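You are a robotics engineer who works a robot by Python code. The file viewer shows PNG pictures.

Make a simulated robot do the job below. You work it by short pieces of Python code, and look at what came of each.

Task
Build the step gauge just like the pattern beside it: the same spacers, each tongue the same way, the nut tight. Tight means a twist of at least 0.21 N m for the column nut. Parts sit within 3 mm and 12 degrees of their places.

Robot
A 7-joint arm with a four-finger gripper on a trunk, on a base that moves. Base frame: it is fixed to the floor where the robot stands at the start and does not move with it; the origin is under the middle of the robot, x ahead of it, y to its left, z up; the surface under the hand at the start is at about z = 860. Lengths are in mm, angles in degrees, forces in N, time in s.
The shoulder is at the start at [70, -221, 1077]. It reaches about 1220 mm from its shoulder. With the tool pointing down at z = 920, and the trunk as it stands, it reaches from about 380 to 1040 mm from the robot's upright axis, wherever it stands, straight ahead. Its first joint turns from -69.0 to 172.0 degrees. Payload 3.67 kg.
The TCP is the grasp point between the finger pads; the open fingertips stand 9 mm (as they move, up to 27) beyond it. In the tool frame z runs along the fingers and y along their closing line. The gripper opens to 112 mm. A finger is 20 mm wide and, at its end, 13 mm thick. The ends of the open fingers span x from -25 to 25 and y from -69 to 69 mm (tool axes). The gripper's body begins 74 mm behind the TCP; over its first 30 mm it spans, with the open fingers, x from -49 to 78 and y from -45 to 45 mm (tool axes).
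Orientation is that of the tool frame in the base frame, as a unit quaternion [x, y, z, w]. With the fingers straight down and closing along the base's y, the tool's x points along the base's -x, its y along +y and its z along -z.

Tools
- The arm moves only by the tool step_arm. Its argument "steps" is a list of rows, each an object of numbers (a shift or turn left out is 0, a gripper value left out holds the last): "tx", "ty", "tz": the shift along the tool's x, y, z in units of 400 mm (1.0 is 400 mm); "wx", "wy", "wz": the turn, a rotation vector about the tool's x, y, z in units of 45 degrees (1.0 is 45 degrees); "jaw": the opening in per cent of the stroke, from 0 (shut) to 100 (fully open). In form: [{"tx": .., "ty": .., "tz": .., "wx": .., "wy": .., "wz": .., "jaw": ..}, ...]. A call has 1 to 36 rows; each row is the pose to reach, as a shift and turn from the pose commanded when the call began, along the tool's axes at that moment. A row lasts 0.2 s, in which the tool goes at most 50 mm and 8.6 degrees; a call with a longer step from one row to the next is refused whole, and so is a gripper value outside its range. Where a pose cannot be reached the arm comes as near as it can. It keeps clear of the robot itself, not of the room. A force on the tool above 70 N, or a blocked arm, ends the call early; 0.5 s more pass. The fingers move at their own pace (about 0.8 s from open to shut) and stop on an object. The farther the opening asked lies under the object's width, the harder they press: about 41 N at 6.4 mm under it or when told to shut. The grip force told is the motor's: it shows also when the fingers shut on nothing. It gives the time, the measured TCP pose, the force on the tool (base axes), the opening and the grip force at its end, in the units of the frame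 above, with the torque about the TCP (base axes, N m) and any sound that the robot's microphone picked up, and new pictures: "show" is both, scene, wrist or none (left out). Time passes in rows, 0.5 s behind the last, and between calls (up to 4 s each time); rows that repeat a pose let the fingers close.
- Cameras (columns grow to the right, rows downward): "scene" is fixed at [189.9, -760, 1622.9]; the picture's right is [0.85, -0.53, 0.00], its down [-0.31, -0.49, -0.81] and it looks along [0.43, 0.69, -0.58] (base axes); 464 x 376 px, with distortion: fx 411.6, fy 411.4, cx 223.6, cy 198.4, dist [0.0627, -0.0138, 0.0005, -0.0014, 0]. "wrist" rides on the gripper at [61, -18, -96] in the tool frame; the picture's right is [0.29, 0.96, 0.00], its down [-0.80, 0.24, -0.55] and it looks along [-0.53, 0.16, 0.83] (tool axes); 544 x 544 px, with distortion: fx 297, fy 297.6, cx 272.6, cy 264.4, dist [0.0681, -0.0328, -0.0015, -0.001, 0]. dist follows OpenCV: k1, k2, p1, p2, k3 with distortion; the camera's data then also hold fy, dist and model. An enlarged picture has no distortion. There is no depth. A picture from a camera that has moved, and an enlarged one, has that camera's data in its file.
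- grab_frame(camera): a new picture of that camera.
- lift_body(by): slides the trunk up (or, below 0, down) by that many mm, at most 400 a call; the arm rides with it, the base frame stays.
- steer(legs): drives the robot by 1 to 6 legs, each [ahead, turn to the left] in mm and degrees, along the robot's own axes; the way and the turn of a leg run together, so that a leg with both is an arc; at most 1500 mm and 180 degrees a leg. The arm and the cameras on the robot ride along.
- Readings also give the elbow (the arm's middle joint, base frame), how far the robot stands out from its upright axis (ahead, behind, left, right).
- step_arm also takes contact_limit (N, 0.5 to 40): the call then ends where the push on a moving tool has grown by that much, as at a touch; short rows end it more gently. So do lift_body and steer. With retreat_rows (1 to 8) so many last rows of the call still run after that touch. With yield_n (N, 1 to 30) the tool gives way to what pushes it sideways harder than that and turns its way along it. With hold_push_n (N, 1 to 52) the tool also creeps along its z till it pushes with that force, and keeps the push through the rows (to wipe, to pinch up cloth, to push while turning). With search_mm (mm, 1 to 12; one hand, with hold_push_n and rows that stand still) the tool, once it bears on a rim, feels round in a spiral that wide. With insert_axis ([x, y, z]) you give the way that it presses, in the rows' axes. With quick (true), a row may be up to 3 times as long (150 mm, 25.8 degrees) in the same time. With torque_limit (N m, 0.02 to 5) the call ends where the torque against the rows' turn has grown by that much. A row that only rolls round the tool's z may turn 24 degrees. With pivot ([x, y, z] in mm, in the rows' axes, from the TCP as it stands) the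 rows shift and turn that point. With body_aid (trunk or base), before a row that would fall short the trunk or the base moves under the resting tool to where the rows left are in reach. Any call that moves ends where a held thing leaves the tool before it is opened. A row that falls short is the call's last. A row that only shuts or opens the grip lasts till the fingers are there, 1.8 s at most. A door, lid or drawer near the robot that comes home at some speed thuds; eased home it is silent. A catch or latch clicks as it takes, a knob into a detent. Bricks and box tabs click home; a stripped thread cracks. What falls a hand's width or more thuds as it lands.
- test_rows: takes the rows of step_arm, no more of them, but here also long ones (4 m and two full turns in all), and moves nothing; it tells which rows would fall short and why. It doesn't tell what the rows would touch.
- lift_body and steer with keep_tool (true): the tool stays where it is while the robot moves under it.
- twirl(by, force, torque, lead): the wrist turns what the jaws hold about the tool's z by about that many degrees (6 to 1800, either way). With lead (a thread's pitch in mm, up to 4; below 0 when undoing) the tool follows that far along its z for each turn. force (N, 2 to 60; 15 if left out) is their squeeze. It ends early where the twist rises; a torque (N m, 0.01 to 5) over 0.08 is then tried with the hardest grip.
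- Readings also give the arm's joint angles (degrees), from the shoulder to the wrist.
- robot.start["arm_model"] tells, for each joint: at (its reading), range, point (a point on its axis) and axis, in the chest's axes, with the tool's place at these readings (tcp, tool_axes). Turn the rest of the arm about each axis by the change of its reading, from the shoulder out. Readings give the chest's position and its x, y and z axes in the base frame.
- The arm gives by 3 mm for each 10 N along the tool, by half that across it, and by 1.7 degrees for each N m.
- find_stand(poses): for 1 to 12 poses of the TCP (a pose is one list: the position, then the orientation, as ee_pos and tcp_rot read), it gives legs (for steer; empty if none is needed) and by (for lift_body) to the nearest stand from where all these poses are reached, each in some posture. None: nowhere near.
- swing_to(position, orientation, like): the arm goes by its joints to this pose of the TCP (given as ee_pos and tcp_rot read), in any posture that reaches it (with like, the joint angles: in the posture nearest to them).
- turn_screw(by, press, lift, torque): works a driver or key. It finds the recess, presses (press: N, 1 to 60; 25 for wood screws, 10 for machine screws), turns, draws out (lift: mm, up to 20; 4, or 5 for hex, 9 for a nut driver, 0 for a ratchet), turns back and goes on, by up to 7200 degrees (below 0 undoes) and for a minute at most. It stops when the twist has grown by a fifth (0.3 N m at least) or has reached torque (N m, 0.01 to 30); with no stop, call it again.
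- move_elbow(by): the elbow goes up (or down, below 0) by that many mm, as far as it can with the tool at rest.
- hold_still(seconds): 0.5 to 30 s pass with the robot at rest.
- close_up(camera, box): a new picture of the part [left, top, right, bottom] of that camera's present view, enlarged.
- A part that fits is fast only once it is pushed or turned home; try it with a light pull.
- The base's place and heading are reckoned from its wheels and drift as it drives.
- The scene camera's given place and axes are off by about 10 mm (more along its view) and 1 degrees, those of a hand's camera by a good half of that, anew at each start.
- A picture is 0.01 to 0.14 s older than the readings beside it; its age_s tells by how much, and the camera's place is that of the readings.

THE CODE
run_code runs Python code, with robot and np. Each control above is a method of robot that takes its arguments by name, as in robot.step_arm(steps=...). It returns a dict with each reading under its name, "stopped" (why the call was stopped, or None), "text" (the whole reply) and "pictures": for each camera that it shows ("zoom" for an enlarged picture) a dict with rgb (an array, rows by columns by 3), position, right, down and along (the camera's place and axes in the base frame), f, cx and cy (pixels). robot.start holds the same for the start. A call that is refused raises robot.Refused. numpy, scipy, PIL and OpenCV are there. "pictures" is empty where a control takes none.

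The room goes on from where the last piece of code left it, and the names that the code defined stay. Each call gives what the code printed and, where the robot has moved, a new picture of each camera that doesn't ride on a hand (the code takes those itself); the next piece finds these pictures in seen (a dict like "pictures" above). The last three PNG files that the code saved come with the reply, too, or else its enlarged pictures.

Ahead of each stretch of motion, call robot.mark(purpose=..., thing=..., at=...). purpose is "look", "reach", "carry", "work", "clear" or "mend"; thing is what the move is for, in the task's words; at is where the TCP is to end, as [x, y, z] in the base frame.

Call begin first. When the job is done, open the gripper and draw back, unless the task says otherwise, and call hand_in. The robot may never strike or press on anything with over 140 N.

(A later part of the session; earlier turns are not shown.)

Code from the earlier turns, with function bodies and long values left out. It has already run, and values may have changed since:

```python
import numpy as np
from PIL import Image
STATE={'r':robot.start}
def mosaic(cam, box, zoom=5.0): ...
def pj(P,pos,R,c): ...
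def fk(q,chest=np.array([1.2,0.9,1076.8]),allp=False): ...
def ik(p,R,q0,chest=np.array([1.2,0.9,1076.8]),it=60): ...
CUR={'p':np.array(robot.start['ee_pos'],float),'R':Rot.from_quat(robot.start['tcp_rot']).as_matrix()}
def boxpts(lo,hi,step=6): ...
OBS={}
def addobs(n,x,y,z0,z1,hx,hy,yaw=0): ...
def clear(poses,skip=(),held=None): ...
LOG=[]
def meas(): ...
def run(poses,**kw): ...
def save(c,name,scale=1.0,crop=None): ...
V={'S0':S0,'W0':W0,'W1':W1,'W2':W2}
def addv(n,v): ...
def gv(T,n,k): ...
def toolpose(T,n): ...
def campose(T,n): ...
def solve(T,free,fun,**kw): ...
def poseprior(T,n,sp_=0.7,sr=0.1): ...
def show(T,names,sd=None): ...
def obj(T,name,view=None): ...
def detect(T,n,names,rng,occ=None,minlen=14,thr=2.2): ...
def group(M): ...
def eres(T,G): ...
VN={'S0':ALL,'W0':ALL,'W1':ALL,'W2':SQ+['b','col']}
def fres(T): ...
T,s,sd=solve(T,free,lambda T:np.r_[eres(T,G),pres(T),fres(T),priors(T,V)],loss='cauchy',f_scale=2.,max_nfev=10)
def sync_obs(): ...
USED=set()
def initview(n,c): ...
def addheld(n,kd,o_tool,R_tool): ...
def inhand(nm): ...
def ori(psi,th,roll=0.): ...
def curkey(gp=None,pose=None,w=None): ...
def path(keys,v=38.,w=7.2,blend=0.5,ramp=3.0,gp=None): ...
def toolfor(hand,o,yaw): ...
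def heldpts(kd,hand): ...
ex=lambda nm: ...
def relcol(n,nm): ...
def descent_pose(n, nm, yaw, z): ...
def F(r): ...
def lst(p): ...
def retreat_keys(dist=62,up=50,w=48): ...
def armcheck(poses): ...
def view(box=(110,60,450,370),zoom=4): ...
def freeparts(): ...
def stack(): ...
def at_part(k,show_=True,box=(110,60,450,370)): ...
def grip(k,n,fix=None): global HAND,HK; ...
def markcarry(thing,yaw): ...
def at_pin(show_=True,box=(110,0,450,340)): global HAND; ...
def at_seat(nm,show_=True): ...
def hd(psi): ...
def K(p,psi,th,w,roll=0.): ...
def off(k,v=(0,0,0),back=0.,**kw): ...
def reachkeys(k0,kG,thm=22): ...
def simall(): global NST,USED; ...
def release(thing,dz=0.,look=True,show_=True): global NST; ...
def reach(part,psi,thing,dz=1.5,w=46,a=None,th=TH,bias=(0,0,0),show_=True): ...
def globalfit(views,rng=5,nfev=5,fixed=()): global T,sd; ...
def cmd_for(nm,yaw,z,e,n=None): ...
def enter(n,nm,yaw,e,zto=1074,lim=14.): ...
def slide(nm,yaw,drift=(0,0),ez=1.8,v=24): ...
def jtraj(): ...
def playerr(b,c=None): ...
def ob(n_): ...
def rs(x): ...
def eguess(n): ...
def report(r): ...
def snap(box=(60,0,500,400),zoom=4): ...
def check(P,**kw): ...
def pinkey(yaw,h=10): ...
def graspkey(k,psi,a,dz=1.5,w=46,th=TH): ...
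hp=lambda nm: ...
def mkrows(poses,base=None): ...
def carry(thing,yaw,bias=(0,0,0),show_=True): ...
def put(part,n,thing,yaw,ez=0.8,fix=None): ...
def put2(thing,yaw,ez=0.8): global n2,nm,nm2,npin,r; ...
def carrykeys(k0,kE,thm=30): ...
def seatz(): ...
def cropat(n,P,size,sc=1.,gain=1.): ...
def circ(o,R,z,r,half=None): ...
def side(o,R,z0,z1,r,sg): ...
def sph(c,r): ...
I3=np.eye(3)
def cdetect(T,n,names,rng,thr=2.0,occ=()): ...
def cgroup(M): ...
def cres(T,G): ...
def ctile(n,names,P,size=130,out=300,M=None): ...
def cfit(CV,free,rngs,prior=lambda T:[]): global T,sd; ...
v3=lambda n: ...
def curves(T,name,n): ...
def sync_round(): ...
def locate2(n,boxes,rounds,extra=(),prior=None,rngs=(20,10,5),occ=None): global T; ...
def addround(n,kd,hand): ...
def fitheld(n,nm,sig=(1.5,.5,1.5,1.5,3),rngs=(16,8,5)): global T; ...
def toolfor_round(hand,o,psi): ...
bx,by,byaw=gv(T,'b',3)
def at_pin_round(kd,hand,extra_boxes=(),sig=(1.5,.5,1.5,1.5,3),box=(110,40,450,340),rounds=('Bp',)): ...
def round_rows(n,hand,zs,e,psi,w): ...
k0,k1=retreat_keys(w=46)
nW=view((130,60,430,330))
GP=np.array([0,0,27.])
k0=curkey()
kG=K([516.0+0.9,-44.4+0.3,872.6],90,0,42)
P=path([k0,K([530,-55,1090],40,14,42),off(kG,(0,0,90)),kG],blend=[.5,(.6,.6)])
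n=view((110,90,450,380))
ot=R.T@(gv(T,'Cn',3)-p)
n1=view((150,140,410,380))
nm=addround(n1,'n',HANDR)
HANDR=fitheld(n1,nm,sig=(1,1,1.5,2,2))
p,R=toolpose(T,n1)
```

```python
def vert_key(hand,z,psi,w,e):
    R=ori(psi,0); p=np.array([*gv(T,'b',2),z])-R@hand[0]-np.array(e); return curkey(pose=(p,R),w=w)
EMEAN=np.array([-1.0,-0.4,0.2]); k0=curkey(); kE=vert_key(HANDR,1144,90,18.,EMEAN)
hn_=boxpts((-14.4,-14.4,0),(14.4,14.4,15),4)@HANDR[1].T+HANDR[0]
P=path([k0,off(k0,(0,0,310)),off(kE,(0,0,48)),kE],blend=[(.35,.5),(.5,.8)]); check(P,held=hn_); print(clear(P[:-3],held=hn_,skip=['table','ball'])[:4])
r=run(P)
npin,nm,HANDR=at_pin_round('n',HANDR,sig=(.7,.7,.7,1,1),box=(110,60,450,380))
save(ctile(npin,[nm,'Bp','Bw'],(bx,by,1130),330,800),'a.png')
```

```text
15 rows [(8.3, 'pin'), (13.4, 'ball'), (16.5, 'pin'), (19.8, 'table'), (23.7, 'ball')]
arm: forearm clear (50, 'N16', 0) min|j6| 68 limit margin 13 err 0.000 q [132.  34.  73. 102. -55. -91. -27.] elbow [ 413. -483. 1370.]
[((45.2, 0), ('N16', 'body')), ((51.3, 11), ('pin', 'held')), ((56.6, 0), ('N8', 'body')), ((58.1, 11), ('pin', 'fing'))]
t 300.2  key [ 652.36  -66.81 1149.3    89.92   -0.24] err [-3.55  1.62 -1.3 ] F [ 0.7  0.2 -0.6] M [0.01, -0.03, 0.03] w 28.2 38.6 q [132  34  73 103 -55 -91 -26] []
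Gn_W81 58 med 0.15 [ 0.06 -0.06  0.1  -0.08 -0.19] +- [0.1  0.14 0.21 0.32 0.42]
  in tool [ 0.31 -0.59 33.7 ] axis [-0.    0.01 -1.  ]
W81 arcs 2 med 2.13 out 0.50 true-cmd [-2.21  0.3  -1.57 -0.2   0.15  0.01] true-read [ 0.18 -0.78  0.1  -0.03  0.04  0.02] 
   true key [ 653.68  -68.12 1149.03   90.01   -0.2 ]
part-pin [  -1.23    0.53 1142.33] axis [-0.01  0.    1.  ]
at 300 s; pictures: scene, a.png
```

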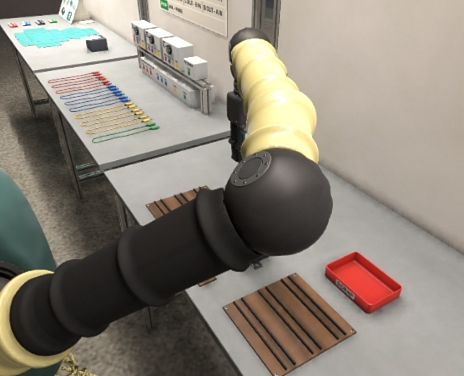

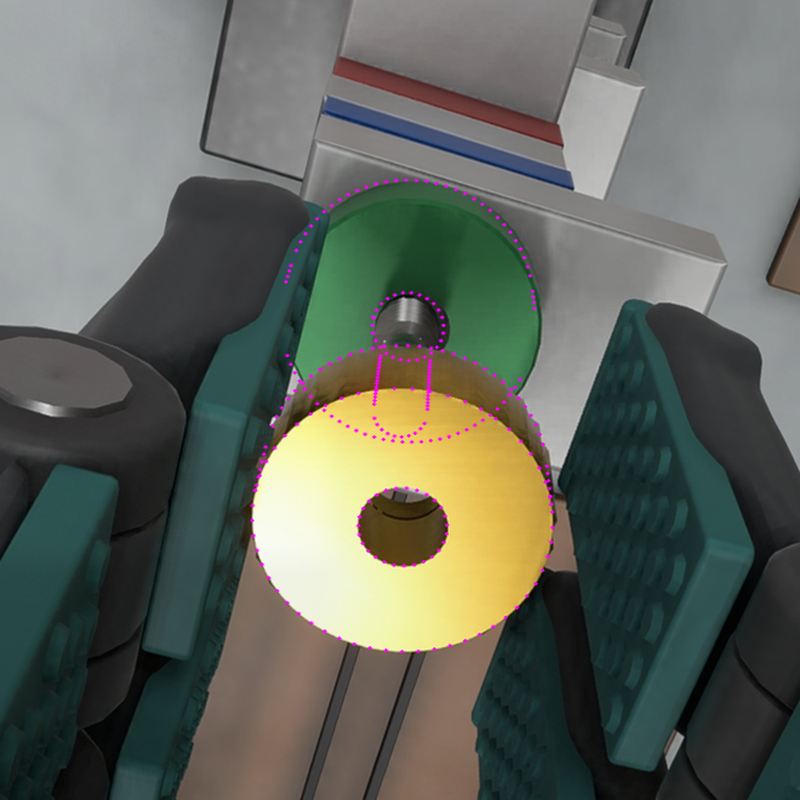

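```python
e=eguess(npin); e[2]=0; print(e)
P=[]
for z in(1140.5,1138,1130,1120,1110):
    k=vert_key(HANDR,z,90,18.,e); R=ori(90,0); P.append((k[:3]-R@GP,R,18.))
r=run(P,contact_limit=7.)
if r['stopped']:
    pm,_=meas(); CUR['p']=np.r_[P[-1][0][:2],pm[2]]; CUR['R']=P[-1][1]
n2,nm2,H2=at_pin_round('n',HANDR,sig=(.7,.7,.7,1,1),box=(110,60,450,380))
save(ctile(n2,[nm2,'Bp','Bw'],(bx,by,1120),280,700),'a.png')
```

```text
[-1.54 -0.08  0.  ]
t 302.5 STOP stopped in row 5: the force on the tool changed by as much a key [ 655.08  -70.75 1121.     89.84   -0.32] err [-1.44 -2.02  4.3 ] F [ 0.1 -4.  -1.1] M [-0.06, -0.03, -0.03] w 28.2 36.9 q [130  34  72 104 -57 -89 -26] [('stopped in row 5', "the force on the tool changed by as much as was asked; the commanded pose now lies on the row's line, as far along as the tool got")]
t: 302.5
ee_pos: [655.0, -70.6, 1148.0]
tcp_rot: [-0.706, 0.708, -0.003, -0.001]
ft_force: [0.1, -4.0, -1.1]
moment: [-0.06, -0.03, -0.03]
grip_width: 28.2
gripper_force: 36.9
joint angles: [130.5, 34.4, 72.1, 104.4, -57.0, -89.0, -25.6]
elbow: [418.4, -486.2, 1359.6]
joints allow a turn about the tool's z of: [260.0, -150.0]
trunk travel left (down, up): [-525.0, 315.0]
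robot x, y, heading: [-0.2, -0.4, -0.3]
stands out: [709.0, 280.0, 300.0, 575.0]
chest position: [-0.0, -0.9, 1076.5]
chest axes: [[1.0, -0.0001, -0.0002], [0.0001, 1.0, 0.0007], [0.0002, -0.0007, 1.0]]
stopped in row 5: the force on the tool changed by as much as was asked; the commanded pose now lies on the row's line, as far along as the tool got
Gn_W82 59 med 0.22 [-0.2  -0.23  0.13  0.06  0.74] +- [0.1  0.14 0.21 0.32 0.41]
  in tool [ 0.53 -0.38 33.57] axis [ 0. -0. -1.]
W82 arcs 21 med 0.35 out 0.24 true-cmd [-1.22 -0.41 -1.69 -0.3  -0.13 -0.12] true-read [-0.07  0.04 -1.39  0.05 -0.03 -0.02] 
   true key [ 655.28  -69.13 1119.31   89.88   -0.3 ]
part-pin [   0.2    -0.72 1112.74] axis [-0.  0.  1.]
at 302 s; pictures: scene, a.png
```

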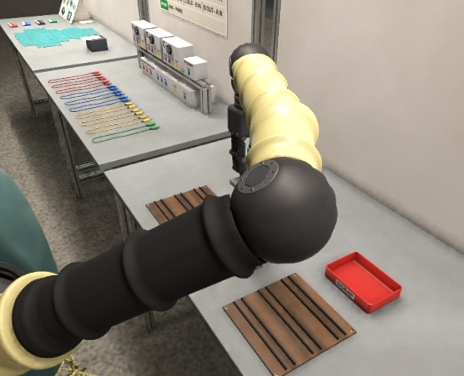

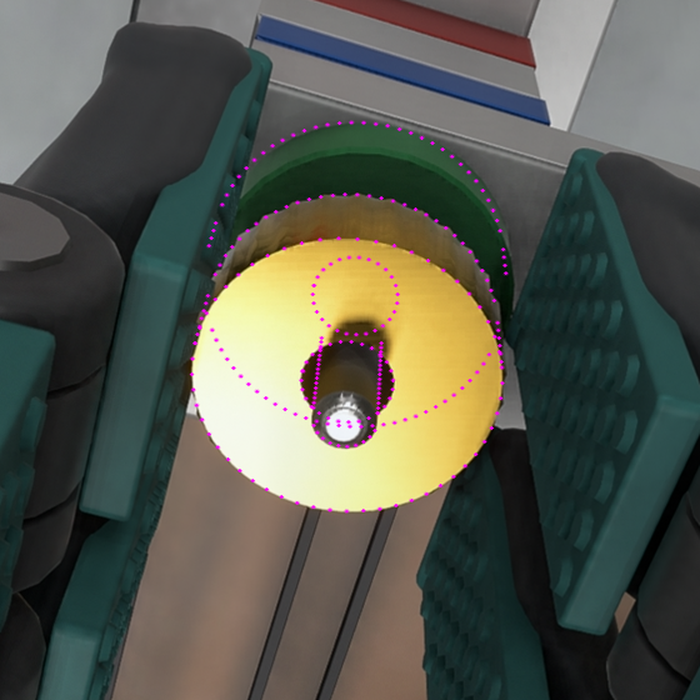

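```python
robot.mark(purpose='work',thing='column nut',at=[655.5,-69,1141.5])
p,R=CUR['p'].copy(),CUR['R']
r=run([(p+[0,-0.6,-0.3],R,18.),(p+[0,-0.6,-1.6],R,18.)]+[(p+[0,-0.6,-1.6],R,18.)]*3)
print(r['ee_pos'])
```

```text
t 303.6  key [ 654.98  -70.75 1121.     89.84   -0.32] err [-1.54 -1.42  1.6 ] F [ 0.88 -2.65  3.15] M [-0.11, 0.03, 0.0] w 28.2 36.6 q [130  34  72 104 -57 -89 -26] []
[654.9, -70.6, 1148.0]
at 304 s; pictures: scene
```

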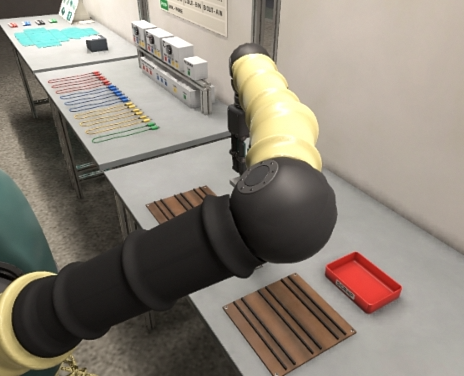

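```python
def after(r):
    STATE['r']=r; CUR['p'],CUR['R']=meas(); CUR['w']=r['grip_width']; print(r['text'])
r=robot.twirl(by=720,force=15,torque=0.08,lead=1.25); after(r)
n=view((110,60,450,380)); addv('Bn',(0,0,1112.))
def nutz(n):
    VN[n]=['N%d'%i for i in range(12,17)]+['p']+['P%d'%i for i in range(17)]+['b']
    locate2(n,VN[n],['Bn'],extra=v3('Bn'),prior=lambda T:np.repeat(gv(T,'Bn',2)/.3,5),rngs=(20,10,5)); show(T,['Bn'])
    save(ctile(n,['Bn','Bp','Bw'],(bx,by,1120),280,600),'a.png')
nutz(n)
```

```text
t: 344.6
ee_pos: [654.1, -68.1, 1145.4]
tcp_rot: [0.712, 0.702, 0.003, -0.002]
ft_force: [0.0, -0.1, 0.8]
mean force: [0.01, 0.05, -0.09]
moment: [-0.01, 0.0, -0.01]
grip_width: 43.0
gripper_force: 0.1
joint angles: [166.9, -9.3, 9.4, 104.7, 8.2, -60.9, 98.2]
elbow: [219.3, -131.8, 1565.4]
trunk travel left (down, up): [-525.0, 315.0]
robot x, y, heading: [-0.2, -0.4, -0.3]
stands out: [710.0, 280.0, 300.0, 300.0]
chest position: [-0.4, 0.2, 1076.7]
chest axes: [[1.0, 0.0, -0.0001], [0.0, 1.0, 0.0001], [0.0001, -0.0001, 1.0]]
fingers rolled: 720.0
strokes: 5
W83 arcs 64 med 0.31 out 0.05 true-cmd [ 1.13 -0.7  -1.03  0.15 -0.01 -0.  ] true-read [ 1.07 -0.76 -0.82  0.23  0.03 -0.08] 
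   true key [ 655.28  -68.54 1117.37  -90.81   -0.55]
Bn [   0.14    0.76 1110.67]
at 345 s; pictures: scene, a.png
```

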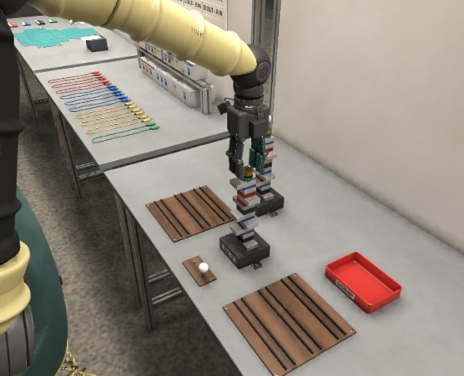

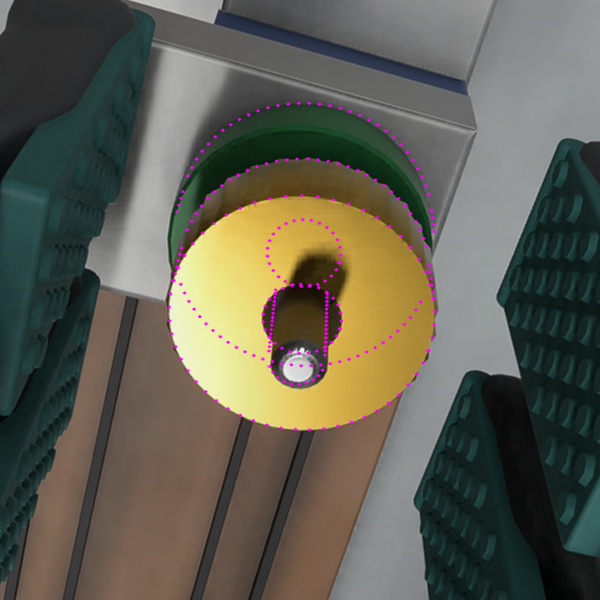

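```python
def scene_view(name,box):
    c=mosaic('scene',box,6); V[name]=c; return name
sn=scene_view('S1',[210,140,287,203])
def stile(n,P,size,out):
    u=pj(P,*campose(T,n),V[n])[0]; x,y=int(u[0]),int(u[1]); return np.array(Image.fromarray(V[n]['rgb']).crop((x-size,y-size,x+size,y+size)).resize((out,out),Image.BICUBIC))
addv('Bn',(0,0,1111.)); cfit({sn:['Bn']},['Bn.2'],(8,5,4)); show(T,['Bn'])
save(np.concatenate([stile(sn,(bx,by,1118),80,560),ctile(sn,['Bn','Bw','Bp'],(bx,by,1118),80,560)],1),'a.png')
```

```text
47 med 0.29 out 0.00
Bn [   0.      0.   1108.96]
at 345 s; pictures: a.png
```

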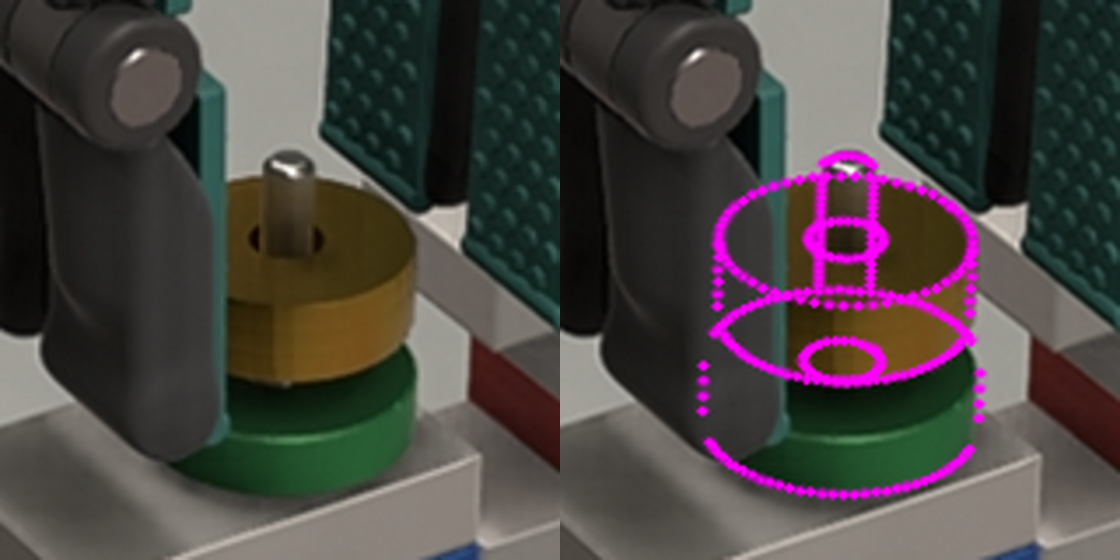

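```python
r=robot.twirl(by=1440,force=15,torque=0.32,lead=1.25); after(r)
sn=scene_view('S2',[210,140,287,203])
cfit({sn:['Bn']},['Bn.2'],(8,5,4)); show(T,['Bn'])
save(np.concatenate([stile(sn,(bx,by,1118),80,500),stile('S0',(825.1,90.4,1118),64,500)],1),'b.png')
n=view((110,60,450,380)); nutz(n)
```

```text
t: 409.6
ee_pos: [654.6, -69.5, 1140.7]
tcp_rot: [-0.576, 0.817, 0.007, -0.002]
ft_force: [-0.7, 0.0, -0.1]
mean force: [-0.3, 0.15, -0.23]
moment: [-0.01, -0.01, -0.03]
grip_width: 43.0
gripper_force: 0.0
joint angles: [145.7, 27.2, 50.5, 104.4, -43.3, -75.6, -17.1]
elbow: [356.7, -432.7, 1456.7]
trunk travel left (down, up): [-524.0, 316.0]
robot x, y, heading: [-0.2, -0.4, -0.3]
stands out: [720.0, 280.0, 300.0, 527.0]
chest position: [-0.3, -0.1, 1076.2]
chest axes: [[1.0, 0.0, -0.0002], [0.0, 1.0, 0.0003], [0.0002, -0.0003, 1.0]]
fingers rolled: 714.0
strokes: 7
stopped: the twist at the wrist rose to the torque asked for
61 med 0.29 out 0.11
Bn [   0.      0.   1106.44] 
W84 arcs 63 med 0.24 out 0.03 true-cmd [ 1.48  0.86 -0.84 -0.28  0.11 -0.05] true-read [ 0.91  0.11 -0.75 -0.32  0.02 -0.05] 
   true key [ 655.72  -68.53 1112.86   70.32   -0.02]
Bn [   0.07   -0.39 1107.75]
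at 410 s; pictures: scene, b.png, a.png
```

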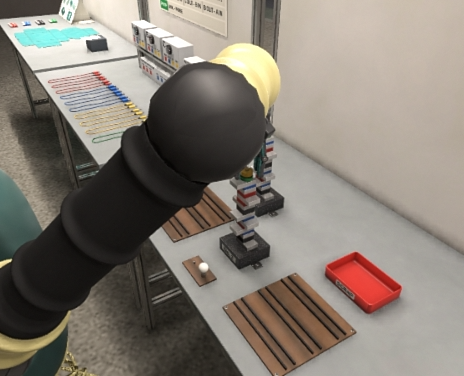

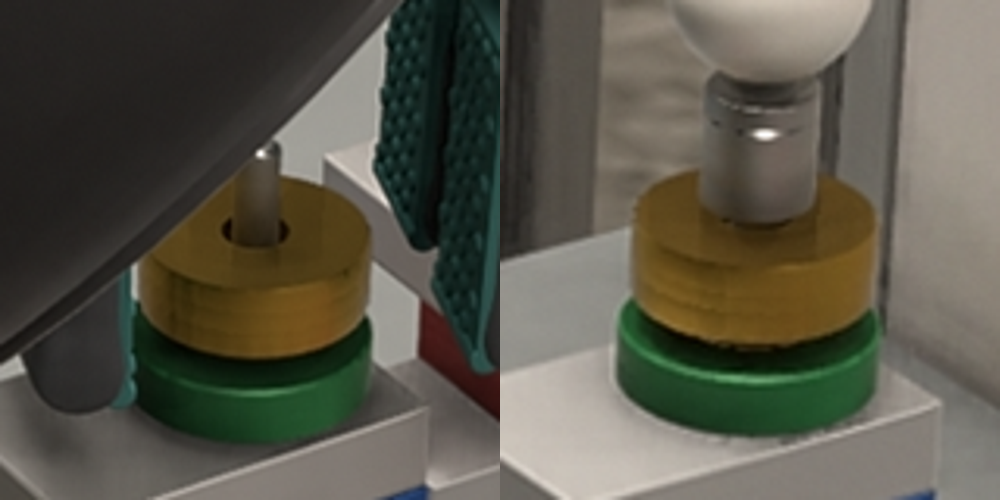

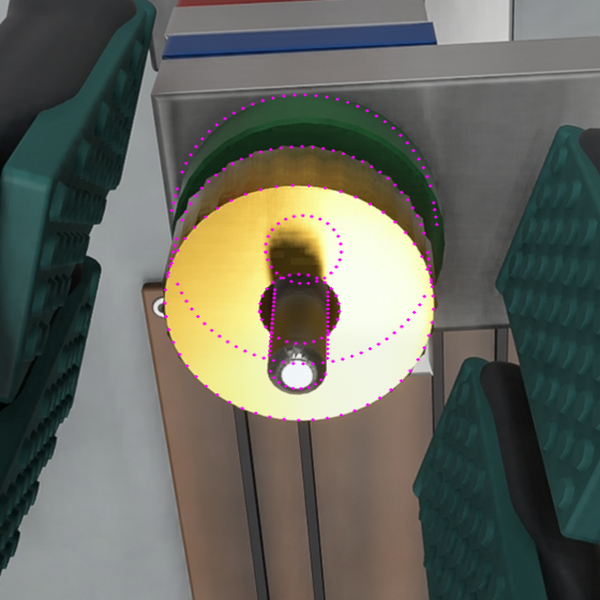

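```python
p,R=toolpose(T,n); CUR['p']=CUR['p']+0.5*(p-CUR['p']); CUR['w']=43
addv('Bn',(0,0,1107.5)); sync_round()
k0=curkey(); k1=off(k0,(0,0,50)); print(k0)
P=path([k0,k1],v=30,ramp=1.5); robot.mark(purpose='clear',thing='column nut',at=lst(P[-1][0])); r=run(P)
nN=view((110,40,450,380)); nutz(nN); addv('Bn',(0,0,1107.5))
kG=K([516.15,-95,887.5],75,0,40); k0=curkey()
P=path([k0,K([520,-92,1175],73,0,40),kG],blend=[(.7,.35)]); check(P); print(clear(P,skip=['table','ball'])[:4])
```

```text
[ 655.03  -68.82 1113.28   70.37    0.28   43.      0.79]
t 410.9  key [ 655.19  -69.25 1164.7    70.37    0.28] err [ 0.16 -0.43  1.42] F [0.2 0.1 0.8] M [-0.01, 0.0, 0.03] w 43.0 0.1 q [148  27  52 101 -41 -80 -18] []
W85 arcs 64 med 0.28 out 0.00 true-cmd [ 0.3  -0.74  3.71 -0.12 -0.   -0.08] true-read [-0.42 -0.45  1.95 -0.21 -0.03 -0.09] 
   true key [ 655.33  -69.62 1166.99   70.29    0.16]
Bn [   0.02   -0.99 1110.73] 
14 rows [(4.7, 'ball'), (21.4, 'table'), (29.7, 'pin'), (40.6, 'nutB'), (45.0, 'N16')]
arm: forearm clear (49, 'N16', 13) min|j6| 51 limit margin 11 err 0.000 q [142.  29.  41. 133. -63. -51.  -1.] elbow [ 380. -455. 1425.]
[((29.7, 1), ('pin', 'fing')), ((40.6, 0), ('nutB', 'fing')), ((45.0, 13), ('N16', 'body')), ((49.6, 12), ('N8', 'body'))]
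at 411 s; pictures: scene, a.png
```

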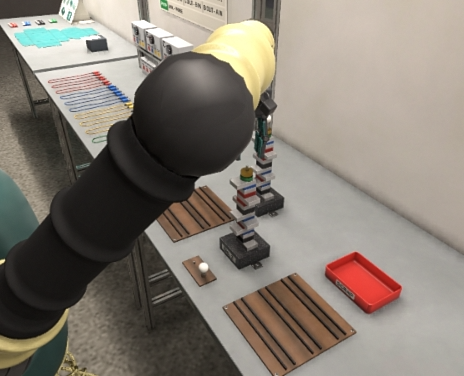

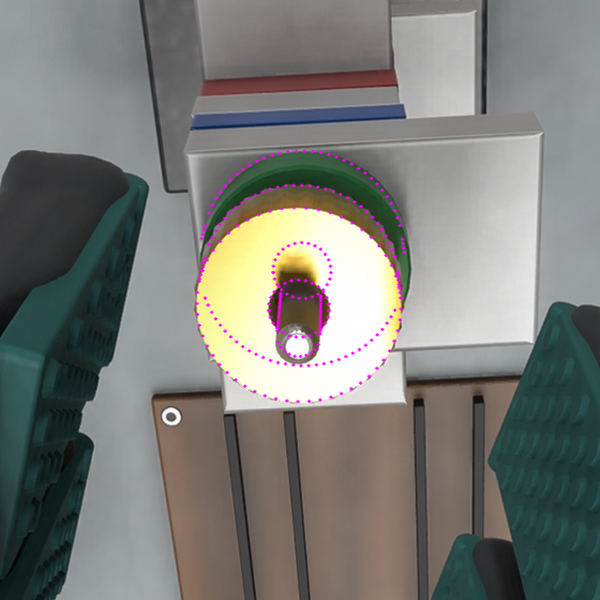

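```python
robot.mark(purpose='reach',thing='white ball',at=lst(P[-1][0])); r=run(P)
n=view((110,90,450,380)); locate2(n,[],['Cb'],rngs=(40,16,6)); save(ctile(n,['Cb'],gv(T,'Cb',3)+[0,0,25],350,600),'a.png')
```

```text
t 414.2  key [515.39 -95.98 889.5   74.73  -0.16] err [-0.75 -0.9   2.  ] F [ 0.3 -0.3 -0.1] M [-0.02, 0.0, -0.01] w 40.7 0.0 q [142  29  41 133 -63 -52  -1] []
W86 arcs 28 med 0.23 out 0.04 true-cmd [ 0.56  2.67  1.9  -9.06  0.12 -0.24] true-read [ 1.11  3.03  0.42 -8.93 -0.02 -0.  ] 
   true key [516.65 -96.59 889.73  74.93  -8.78]
at 414 s; pictures: scene, a.png
```

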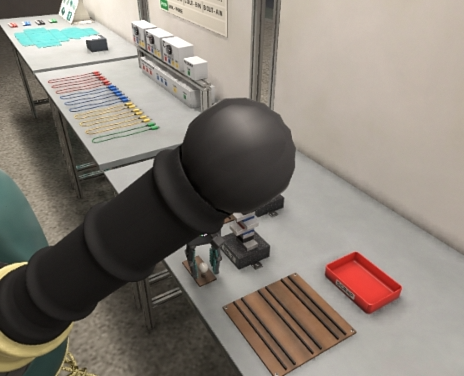

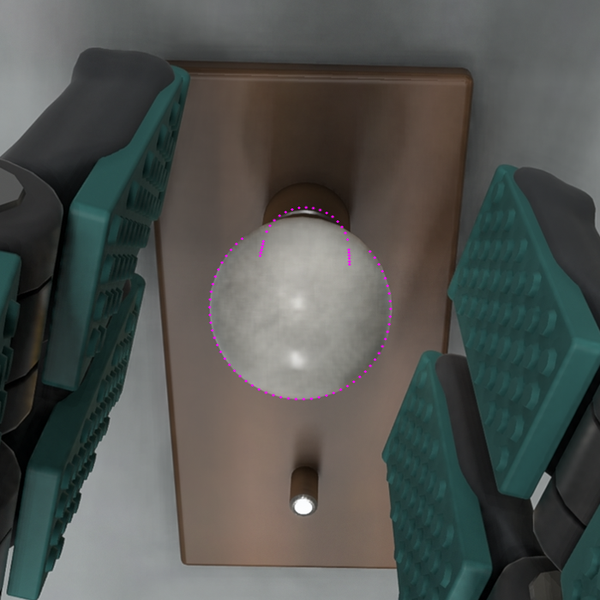

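```python
def locate3(n,rounds,rngs,boxes=()):
    global T
    for rng in rngs:
        CM=cdetect(T,n,rounds,rng); CG=cgroup(CM); G=group(detect(T,n,list(boxes),rng)) if boxes else None
        T,s,sd=solve(T,v3(n),lambda T:np.r_[cres(T,CG),eres(T,G) if G else [],poseprior(T,n,0.8,0.08)[:3]],loss='cauchy',f_scale=rng/4)
    e=cres(T,CG); print(n,len(CM),'med %.2f out %.2f'%(np.median(np.abs(e)),(np.abs(e)>3).mean()),'true-cmd',gv(T,n,6),'true key',curkey(pose=toolpose(T,n))[:5])
initview(n,V[n]); locate3(n,['Cb'],(16,8,5)); save(ctile(n,['Cb'],gv(T,'Cb',3)+[0,0,22],200,500),'a.png')
```

```text
W86 39 med 0.17 out 0.00 true-cmd [ 0.64 -0.34  1.53 -0.13  0.16 -0.23] true key [516.72 -95.4  889.03  74.77  -0.17]
at 414 s; pictures: a.png
```

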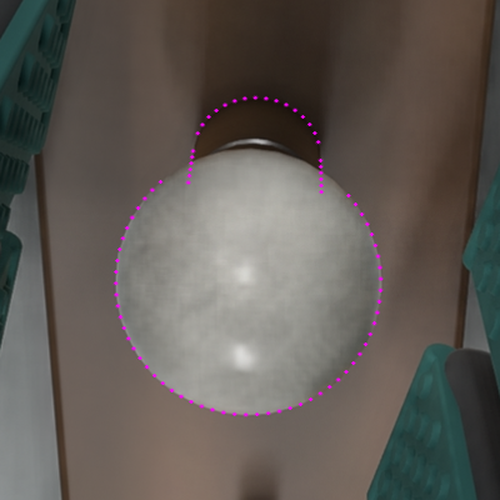

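```python
r=run([(CUR['p'],CUR['R'],15.)]*2)
USED.add('ball'); OBS.pop('ball',None)
robot.mark(purpose='carry',thing='white ball',at=[655.5,-69,1174.])
r=run([(CUR['p']+[0,0,d],CUR['R'],15.) for d in(5,15)],contact_limit=12.)
if r['stopped']: CUR['R']=LOG[-1][0][-1][1]
p,R=toolpose(T,n); ot=R.T@(gv(T,'Cb',3)-p); ot[:2]=0; HANDR=(ot,R.T@np.eye(3)); print(ot)
n1=view((170,150,390,370),5); nm=addround(n1,'b',HANDR); HANDR=fitheld(n1,nm,sig=(1,1,1.,2,2),rngs=(12,7,5))
p,R=toolpose(T,n1); save(ctile(n1,[nm],p+R@(HANDR[0]+HANDR[1][:,2]*22),280,560),'a.png')
```

```text
t 415.6  key [516.03 -94.94 890.1   75.3   -0.07] err [-0.15  0.1   2.6 ] F [0.   0.09 0.06] M [-0.01, 0.01, 0.02] w 22.8 40.1 q [142  30  41 133 -63 -52  -1] []
t 416.6  key [516.73 -93.44 903.7   75.3   -0.07] err [0.55 1.6  1.2 ] F [-0.4  0.2 -0.2] M [0.0, -0.01, -0.02] w 22.8 39.9 q [143  30  42 132 -61 -53  -2] []
[ 0.    0.   49.43]
Gb_W87 32 med 0.16 [ 0.3   0.2  -0.03  0.2   0.11] +- [0.07 0.16 0.39 0.3  0.17]
  in tool [-0.27 -0.24 49.46] axis [ 0.01 -0.   -1.  ]
at 417 s; pictures: scene, a.png
```

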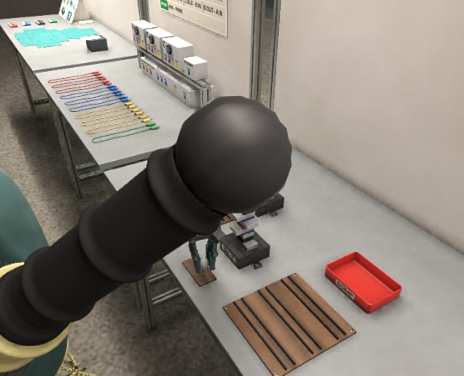

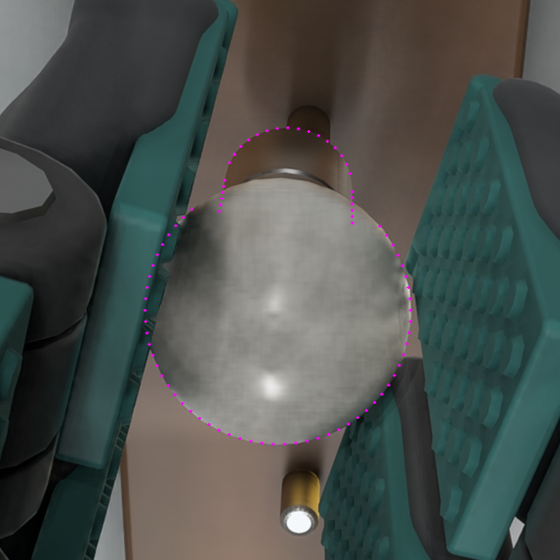

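```python
EMEAN=np.array([0.3,-0.3,1.5]); k0=curkey(); kE=vert_key(HANDR,1143,72,15.,EMEAN)
hb_=boxpts((-7,-7,0),(7,7,20),4)@HANDR[1].T+HANDR[0]
P=path([k0,off(k0,(0,0,310)),off(kE,(0,0,45)),kE],blend=[(.35,.5),(.5,.8)]); check(P,held=hb_); print(clear(P[:-3],held=hb_,skip=['table'])[:3])
r=run(P)
def at_pin_ball():
    global HANDR
    n=view((150,60,430,360),5); nm=addround(n,'b',HANDR); HANDR=fitheld(n,nm,sig=(.5,.5,.5,1,1),rngs=(8,5))
    locate3(n,['Bn'],(16,8,5),boxes=['N16','N15','N14','N13','N12'])
    p,R=toolpose(T,n); o=p+R@HANDR[0]; print('part-pin',o-[*gv(T,'b',2),0],'axis',R@HANDR[1][:,2])
    sn=scene_view('S'+n,[210,130,287,193])
    save(np.concatenate([ctile(n,[nm,'Bn'],(bx,by,1135),330,560),stile(sn,(bx,by,1140),90,560)],1),'a.png')
    return n,nm,sn
npin,nm,sn=at_pin_ball()
```

```text
15 rows [(6.0, 'pin'), (18.5, 'nutB'), (20.0, 'table'), (29.6, 'pin'), (33.5, 'washB')]
arm: forearm clear (58, 'N16', 0) min|j6| 53 limit margin 11 err 0.000 q [148.  27.  52. 101. -42. -80. -20.] elbow [ 343. -432. 1467.]
[((49.4, 3), ('N16', 'body')), ((50.0, 0), ('N8', 'body')), ((50.2, 11), ('pin', 'held'))]
t 420.2  key [ 653.86  -67.1  1165.6    72.02    0.11] err [-0.87  1.65  1.64] F [ 0.4  0.4 -0.1] M [0.02, -0.01, -0.02] w 22.8 39.2 q [148  27  52 101 -42 -80 -20] []
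Gb_W88 33 med 0.26 [ 0.04  0.02 -0.17 -0.24 -0.01] +- [0.07 0.15 0.35 0.3  0.16]
  in tool [-0.3  -0.27 49.62] axis [ 0.  0. -1.]
W88 45 med 0.86 out 0.02 true-cmd [-0.05  1.63  1.17  0.16  0.3   0.05] true key [ 654.67  -67.15 1165.13   72.05    0.06]
part-pin [  -0.57    2.09 1142.51] axis [ 0. -0.  1.]
at 420 s; pictures: scene, a.png
```

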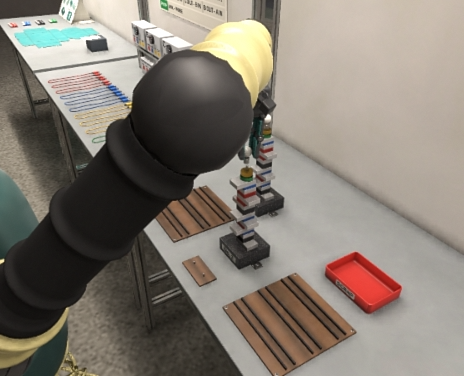

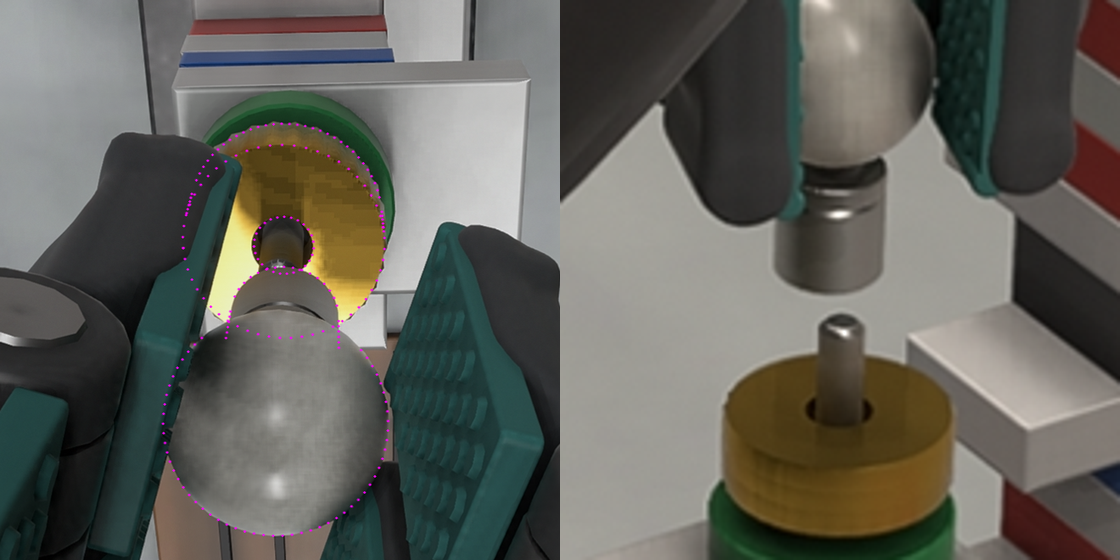

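```python
p,R=CUR['p'].copy(),CUR['R']; c=np.array([0.5,-1.8,0])
P=[(p+c+[0,0,d],R,15.) for d in(-2.5,-5,-10,-19)]
r=run(P,contact_limit=6.)
if r['stopped']:
    pm,_=meas(); CUR['p']=np.r_[P[-1][0][:2],pm[2]-1.2]; CUR['R']=P[-1][1]
npin,nm,sn=at_pin_ball()
```

```text
t 421.9 STOP stopped in row 4: the force on the tool changed by as much a key [ 655.24  -68.61 1146.5    72.02    0.13] err [-0.07  1.95  1.54] F [-0.7  3.2 -2.7] M [-0.03, -0.02, 0.01] w 22.8 39.3 q [147  27  52 102 -42 -79 -20] [('heard', 'snap'), ('stopped in row 4', "the force on the tool changed by as much as was asked; the commanded pose now lies on the row's line, as far along as the tool got")]
t: 421.9
ee_pos: [655.3, -68.7, 1173.5]
tcp_rot: [-0.588, 0.809, 0.002, 0.0]
ft_force: [-0.7, 3.2, -2.7]
moment: [-0.03, -0.02, 0.01]
grip_width: 22.8
gripper_force: 39.3
joint angles: [147.3, 27.0, 51.5, 102.3, -42.1, -78.7, -19.5]
elbow: [344.3, -430.9, 1467.8]
joints allow a turn about the tool's z of: [210.0, -170.0]
trunk travel left (down, up): [-524.0, 316.0]
robot x, y, heading: [-0.2, -0.4, -0.3]
stands out: [716.0, 280.0, 300.0, 526.0]
chest position: [1.4, 0.4, 1075.6]
chest axes: [[1.0, 0.0001, -0.0002], [-0.0001, 1.0, 0.0001], [0.0002, -0.0001, 1.0]]
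heard: snap
stopped in row 4: the force on the tool changed by as much as was asked; the commanded pose now lies on the row's line, as far along as the tool got
Gb_W89 35 med 0.20 [-0.03 -0.06 -0.   -0.1  -0.01] +- [0.06 0.13 0.29 0.25 0.15]
  in tool [-0.23 -0.26 49.62] axis [ 0.  0. -1.]
W89 29 med 0.84 out 0.00 true-cmd [0.2  1.56 3.29 0.21 0.18 0.03] true key [ 655.48  -69.   1148.59   72.03    0.15]
part-pin [   0.25    0.2  1125.97] axis [ 0. -0.  1.]
at 422 s; pictures: scene, a.png
```

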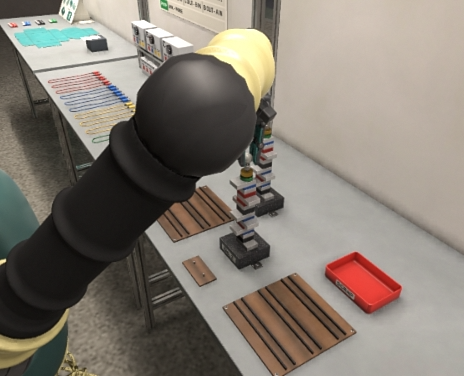

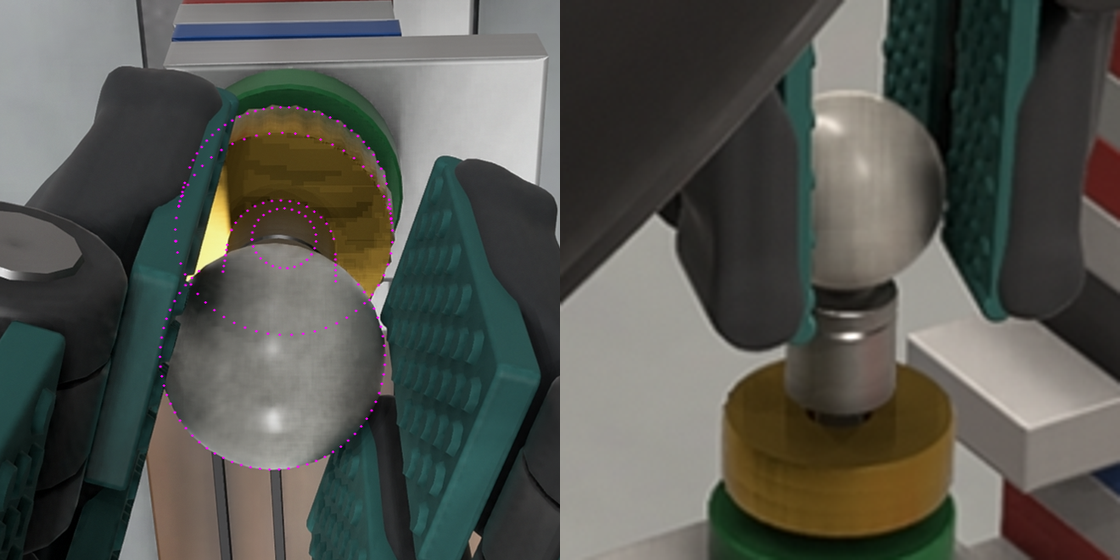

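```python
addv('Bb',(0,0,1125.)); cfit({sn:['Bb','Bn']},['Bb.2','Bn.2'],(8,5,4)); show(T,['Bb','Bn','Pb','Pn'])
robot.mark(purpose='work',thing='white ball',at=[655.5,-69,1174.])
p,R=CUR['p'].copy()+[-0.1,0.5,0],CUR['R']
r=run([(p+[0,0,-2],R,15.)]+[(p+[0,0,-3.8],R,15.)]*3); print(r['ee_pos'])
r=run([(p+[0,0,-1],R,15.)]+[(p+[0,0,0.3],R,15.)]*3); print(r['ee_pos'])
```

```text
92 med 0.27 out 0.07
Bb [   0.      0.   1124.97] 
Bn [   0.      0.   1106.48] 
Pb [1125.3] 
Pn [1107.94] 
t 422.7  key [ 655.17  -68.66 1146.5    71.77    0.07] err [-0.07  1.45  5.  ] F [3.52 2.07 5.18] M [0.05, -0.05, 0.03] w 22.8 39.3 q [147  27  51 102 -42 -78 -20] []
[655.2, -68.7, 1173.5]
t 423.6  key [ 655.24  -68.61 1146.5    71.77    0.13] err [0.03 1.45 0.9 ] F [ 0.02  3.55 -4.65] M [0.06, -0.1, -0.02] w 22.8 39.7 q [147  27  51 102 -42 -78 -20] []
[655.3, -68.7, 1173.5]
at 424 s; pictures: scene
```

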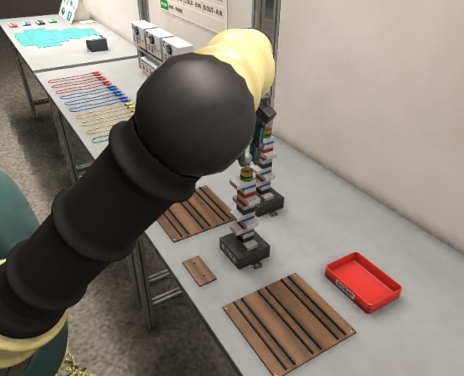

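```python
addobs('ballB',bx,by,1123,1167,12.5,12.5)
k0=curkey(w=60); k0[2]-=1.3
for fin in [(560,-20,1260,60),(560,60,1270,40),(590,90,1280,20)]:
    P=path([k0,off(k0,(0,0,85)),K(fin[:3],fin[3],0,100)],blend=[(.45,.5)]); print(fin,clear(P[2:])[:2]); armcheck(P)
    q=np.array(STATE['r']['joint angles'],float)
    for p_,R_,_ in P: q,e=ik(p_,R_,q)
    PP=fk(q,allp=True)[2]; cp,cR=campose(T,'S0'); seg=np.r_[np.linspace(PP[1],PP[3],20),np.linspace(PP[3],PP[5],20)]
    for tgt in[(bx,by,1165),(bx,by,900)]:
        d=np.array(tgt)-cp; d/=np.linalg.norm(d); print('   sight line clearance',round(np.linalg.norm(np.cross(seg-cp,d),axis=1).min()))
```

```text
(560, -20, 1260, 60) [((37.0, 0), ('ballB', 'fing')), ((70.3, 0), ('pin', 'fing'))]
arm: forearm clear (172, 'ballB', 0) min|j6| 79 limit margin 11 err 0.000 q [159.  24.  55. 103. -31. -85.  -5.] elbow [ 270. -404. 1522.]
   sight line clearance 153
   sight line clearance 198
(560, 60, 1270, 40) [((33.1, 0), ('ballB', 'fing')), ((66.3, 0), ('pin', 'fing'))]
arm: forearm clear (171, 'ballB', 0) min|j6| 79 limit margin 10 err 0.000 q [160.  14.  53.  97. -24. -82.  14.] elbow [ 266. -320. 1549.]
   sight line clearance 223
   sight line clearance 265
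(590, 90, 1280, 20) [((36.9, 0), ('ballB', 'fing')), ((70.2, 0), ('pin', 'fing'))]
arm: forearm clear (172, 'ballB', 0) min|j6| 79 limit margin 9 err 0.000 q [161.   8.  49.  91. -20. -83.  29.] elbow [ 267. -266. 1557.]
   sight line clearance 257
   sight line clearance 296
at 424 s; pictures: none, as the robot has not moved
```

```python
R=CUR['R']; P=[(CUR['p']+[0,0,-1.3],R,15.),(CUR['p']+[0,0,-1.3],R,56.)]
k0=curkey(w=56); k0[2]-=1.3
P+=path([k0,off(k0,(0,0,85),w=70),K((545,-50,1260),60,0,100)],blend=[(.45,.5)]); print(clear(P[2:])[:2])
robot.mark(purpose='clear',thing='white ball',at=lst(P[-1][0])); r=run(P); print(r['text'])
SF=mosaic('scene',[205,100,305,280],6); V['SF']=SF; save(SF,'a.png',1)
nF=view((20,0,520,420),3); save(V[nF],'b.png',.65)
```

```text
[((12.7, 0), ('ballB', 'fing')), ((28.5, 0), ('pin', 'fing'))]
t 427.1  key [ 544.05  -52.93 1264.     60.     -0.1 ] err [-0.9 -2.9  4. ] F [ 0.1  0.7 -0.3] M [-0.01, -0.01, 0.0] w 99.7 0.0 q [156  29  59 105 -35 -88  -2] []
t: 427.1
ee_pos: [544.1, -52.9, 1291.0]
tcp_rot: [-0.5, 0.866, 0.0, -0.001]
ft_force: [0.1, 0.7, -0.3]
moment: [-0.01, -0.01, 0.0]
grip_width: 99.7
gripper_force: 0.0
joint angles: [156.5, 29.4, 59.1, 105.3, -35.0, -88.0, -1.8]
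elbow: [272.9, -451.2, 1496.8]
joints allow a turn about the tool's z of: [180.0, -190.0]
trunk travel left (down, up): [-524.0, 316.0]
robot x, y, heading: [-0.2, -0.4, -0.3]
stands out: [617.0, 280.0, 300.0, 541.0]
chest position: [-0.4, -0.3, 1076.5]
chest axes: [[1.0, 0.0, 0.0001], [0.0, 1.0, 0.0005], [-0.0001, -0.0005, 1.0]]
at 427 s; pictures: scene, a.png, b.png
```

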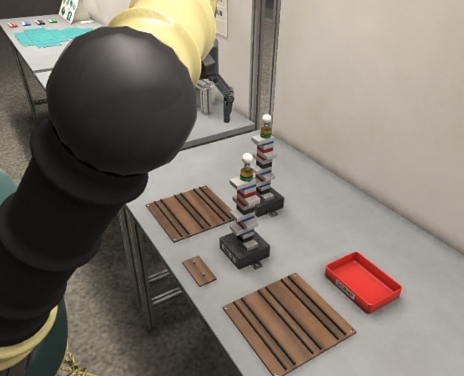

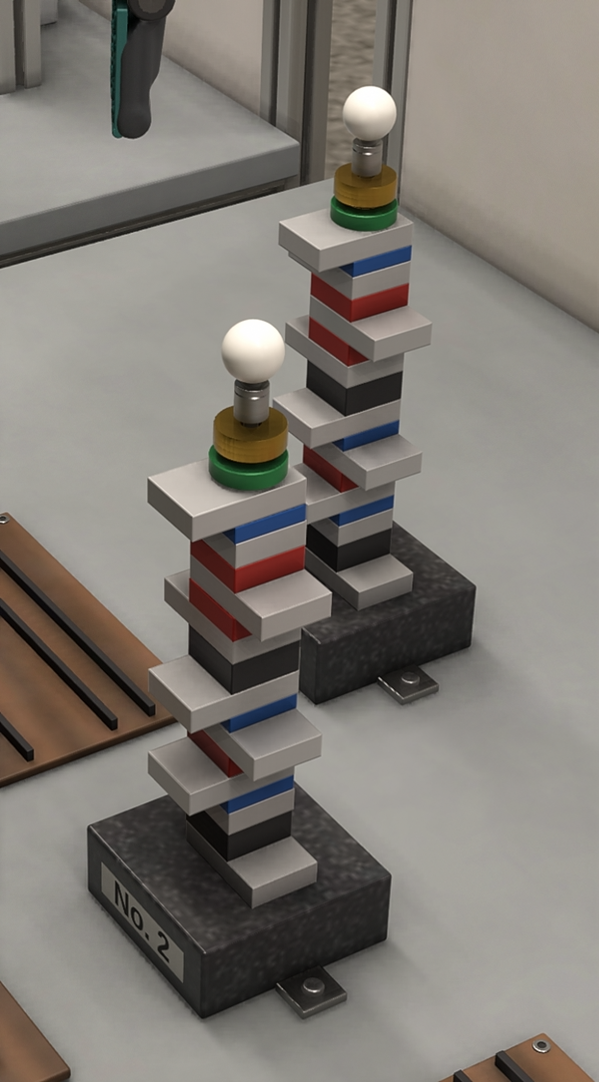

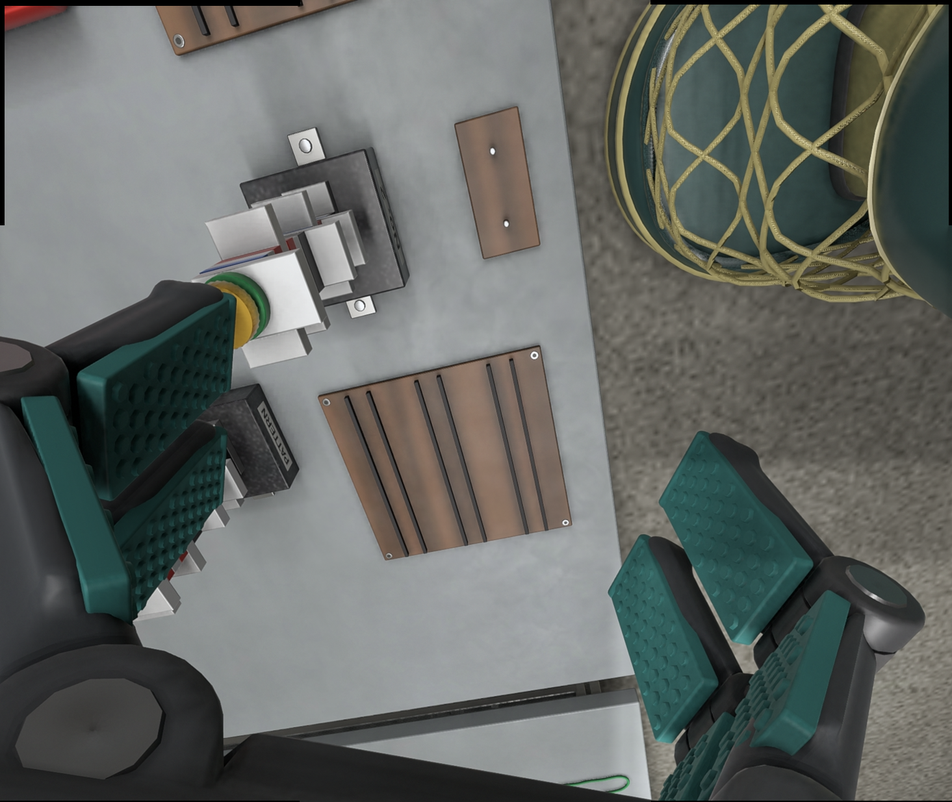

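```python
NN=['N%d'%i for i in range(17)]; PPn=['P%d'%i for i in range(17)]
for k in NN: addv(k,[0,0,-1.,0])
free=[f'{k}.{i}' for k in NN for i in(2,3)]
for rng in(6,4):
    M=detect(T,'SF',NN,rng,occ=['b']); G=group(M)
    T,s,sd=solve(T,free,lambda T:np.r_[eres(T,G),[T[f]/3 for f in free]],loss='soft_l1')
_obj=obj
for i in range(17): T[f'dP{i}']=0.
def obj(T,name,view=None):
    B=_obj(T,name,view)
    if name[0]=='P': B['o']=B['o']+[0,0,T['d'+name]]
    return B
for rng in(6,4):
    M=detect(T,'SF',PPn,rng,occ=NN+['p']); G=group(M); fr=[f'dP{i}' for i in range(17)]
    T,s,sd=solve(T,fr,lambda T:np.r_[eres(T,G),[T[f]/3 for f in fr]],loss='soft_l1')
print('height, built - pattern',np.array([T[f'N{i}.2']-T[f'dP{i}'] for i in range(17)]))
print('yaw error',np.array([T[f'N{i}.3'] for i in range(17)]))
T['Pw']=1099.8; cfit({'SF':['Bw','Bn','Bb','Pw','Pn','Pb']},['Bw.2','Bn.2','Bb.2','Pw','Pn','Pb'],(6,4)); print('washer, nut, ball',[round(T[a+'.2']-T[b],2) for a,b in(('Bw','Pw'),('Bn','Pn'),('Bb','Pb'))])
print([l[1].get('heard') for l in LOG if l[1].get('heard')])
```

```text
height, built - pattern [-0.66 -0.39 -0.96 -1.39 -1.51 -1.39 -1.05 -1.24 -1.34 -1.25 -1.75 -1.86 -1.66 -1.97 -2.25 -2.19 -1.52]
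yaw error [ 0.83  0.8   1.05  0.46  0.44 -0.88 -1.24  0.15  0.48 -0.38 -1.08 -0.48  0.43  0.96  0.73 -0.17 -0.31]
259 med 0.29 out 0.03
washer, nut, ball [np.float64(-3.66), np.float64(-1.59), np.float64(-0.52)]
['snap']
at 427 s; pictures: none, as the robot has not moved
```

```python
show(T,['Bw','Pw','Bn','Pn','Bb','Pb'])
T['Pw']=T['Pn']-8.0; T['Bw.2']=T['Bn.2']-8.0
_c2=curves
def curves(T,name,n):
    if name in('Bw','Pw'):
        o=np.r_[gv(T,'b',2),T['Bw.2']] if name=='Bw' else np.r_[gv(T,'p',2),T['Pw']]
        return [(circ(o,I3,0.3,T['wR'],'near'),20)]
    return _c2(T,name,n)
cfit({'SF':['Bw','Pw']},['Bw.2','Pw'],(5,4)); show(T,['Bw','Pw'])
print('top tongue upper face: built %.1f pattern %.1f'%(obj(T,'N16')['o'][2]+12,obj(T,'P16')['o'][2]+12))
save(np.concatenate([ctile('SF',['Bw'],(bx,by,1112),62,500),ctile('SF',['Pw'],(*gv(T,'p',2),1112),52,500)],1),'a.png')
```

```text
Bw [   0.      0.   1097.76] 
Pw [1101.42] 
Bn [   0.      0.   1106.43] 
Pn [1108.01] 
Bb [   0.      0.   1124.88] 
Pb [1125.39] 
40 med 0.29 out 0.03
Bw [   0.      0.   1097.53] 
Pw [1100.98] 
top tongue upper face: built 1099.0 pattern 1100.5
at 427 s; pictures: a.png
```

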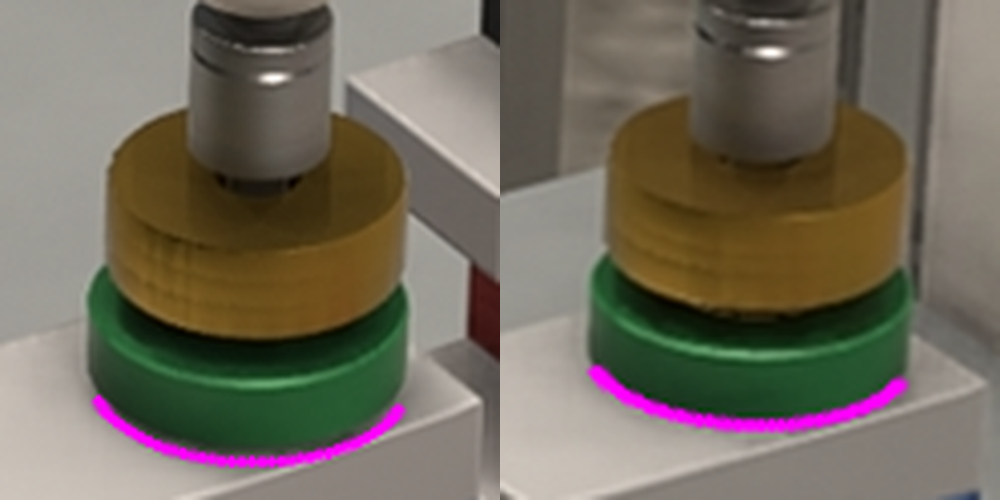

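Request:
hand_in()

```text
Handed in.
```

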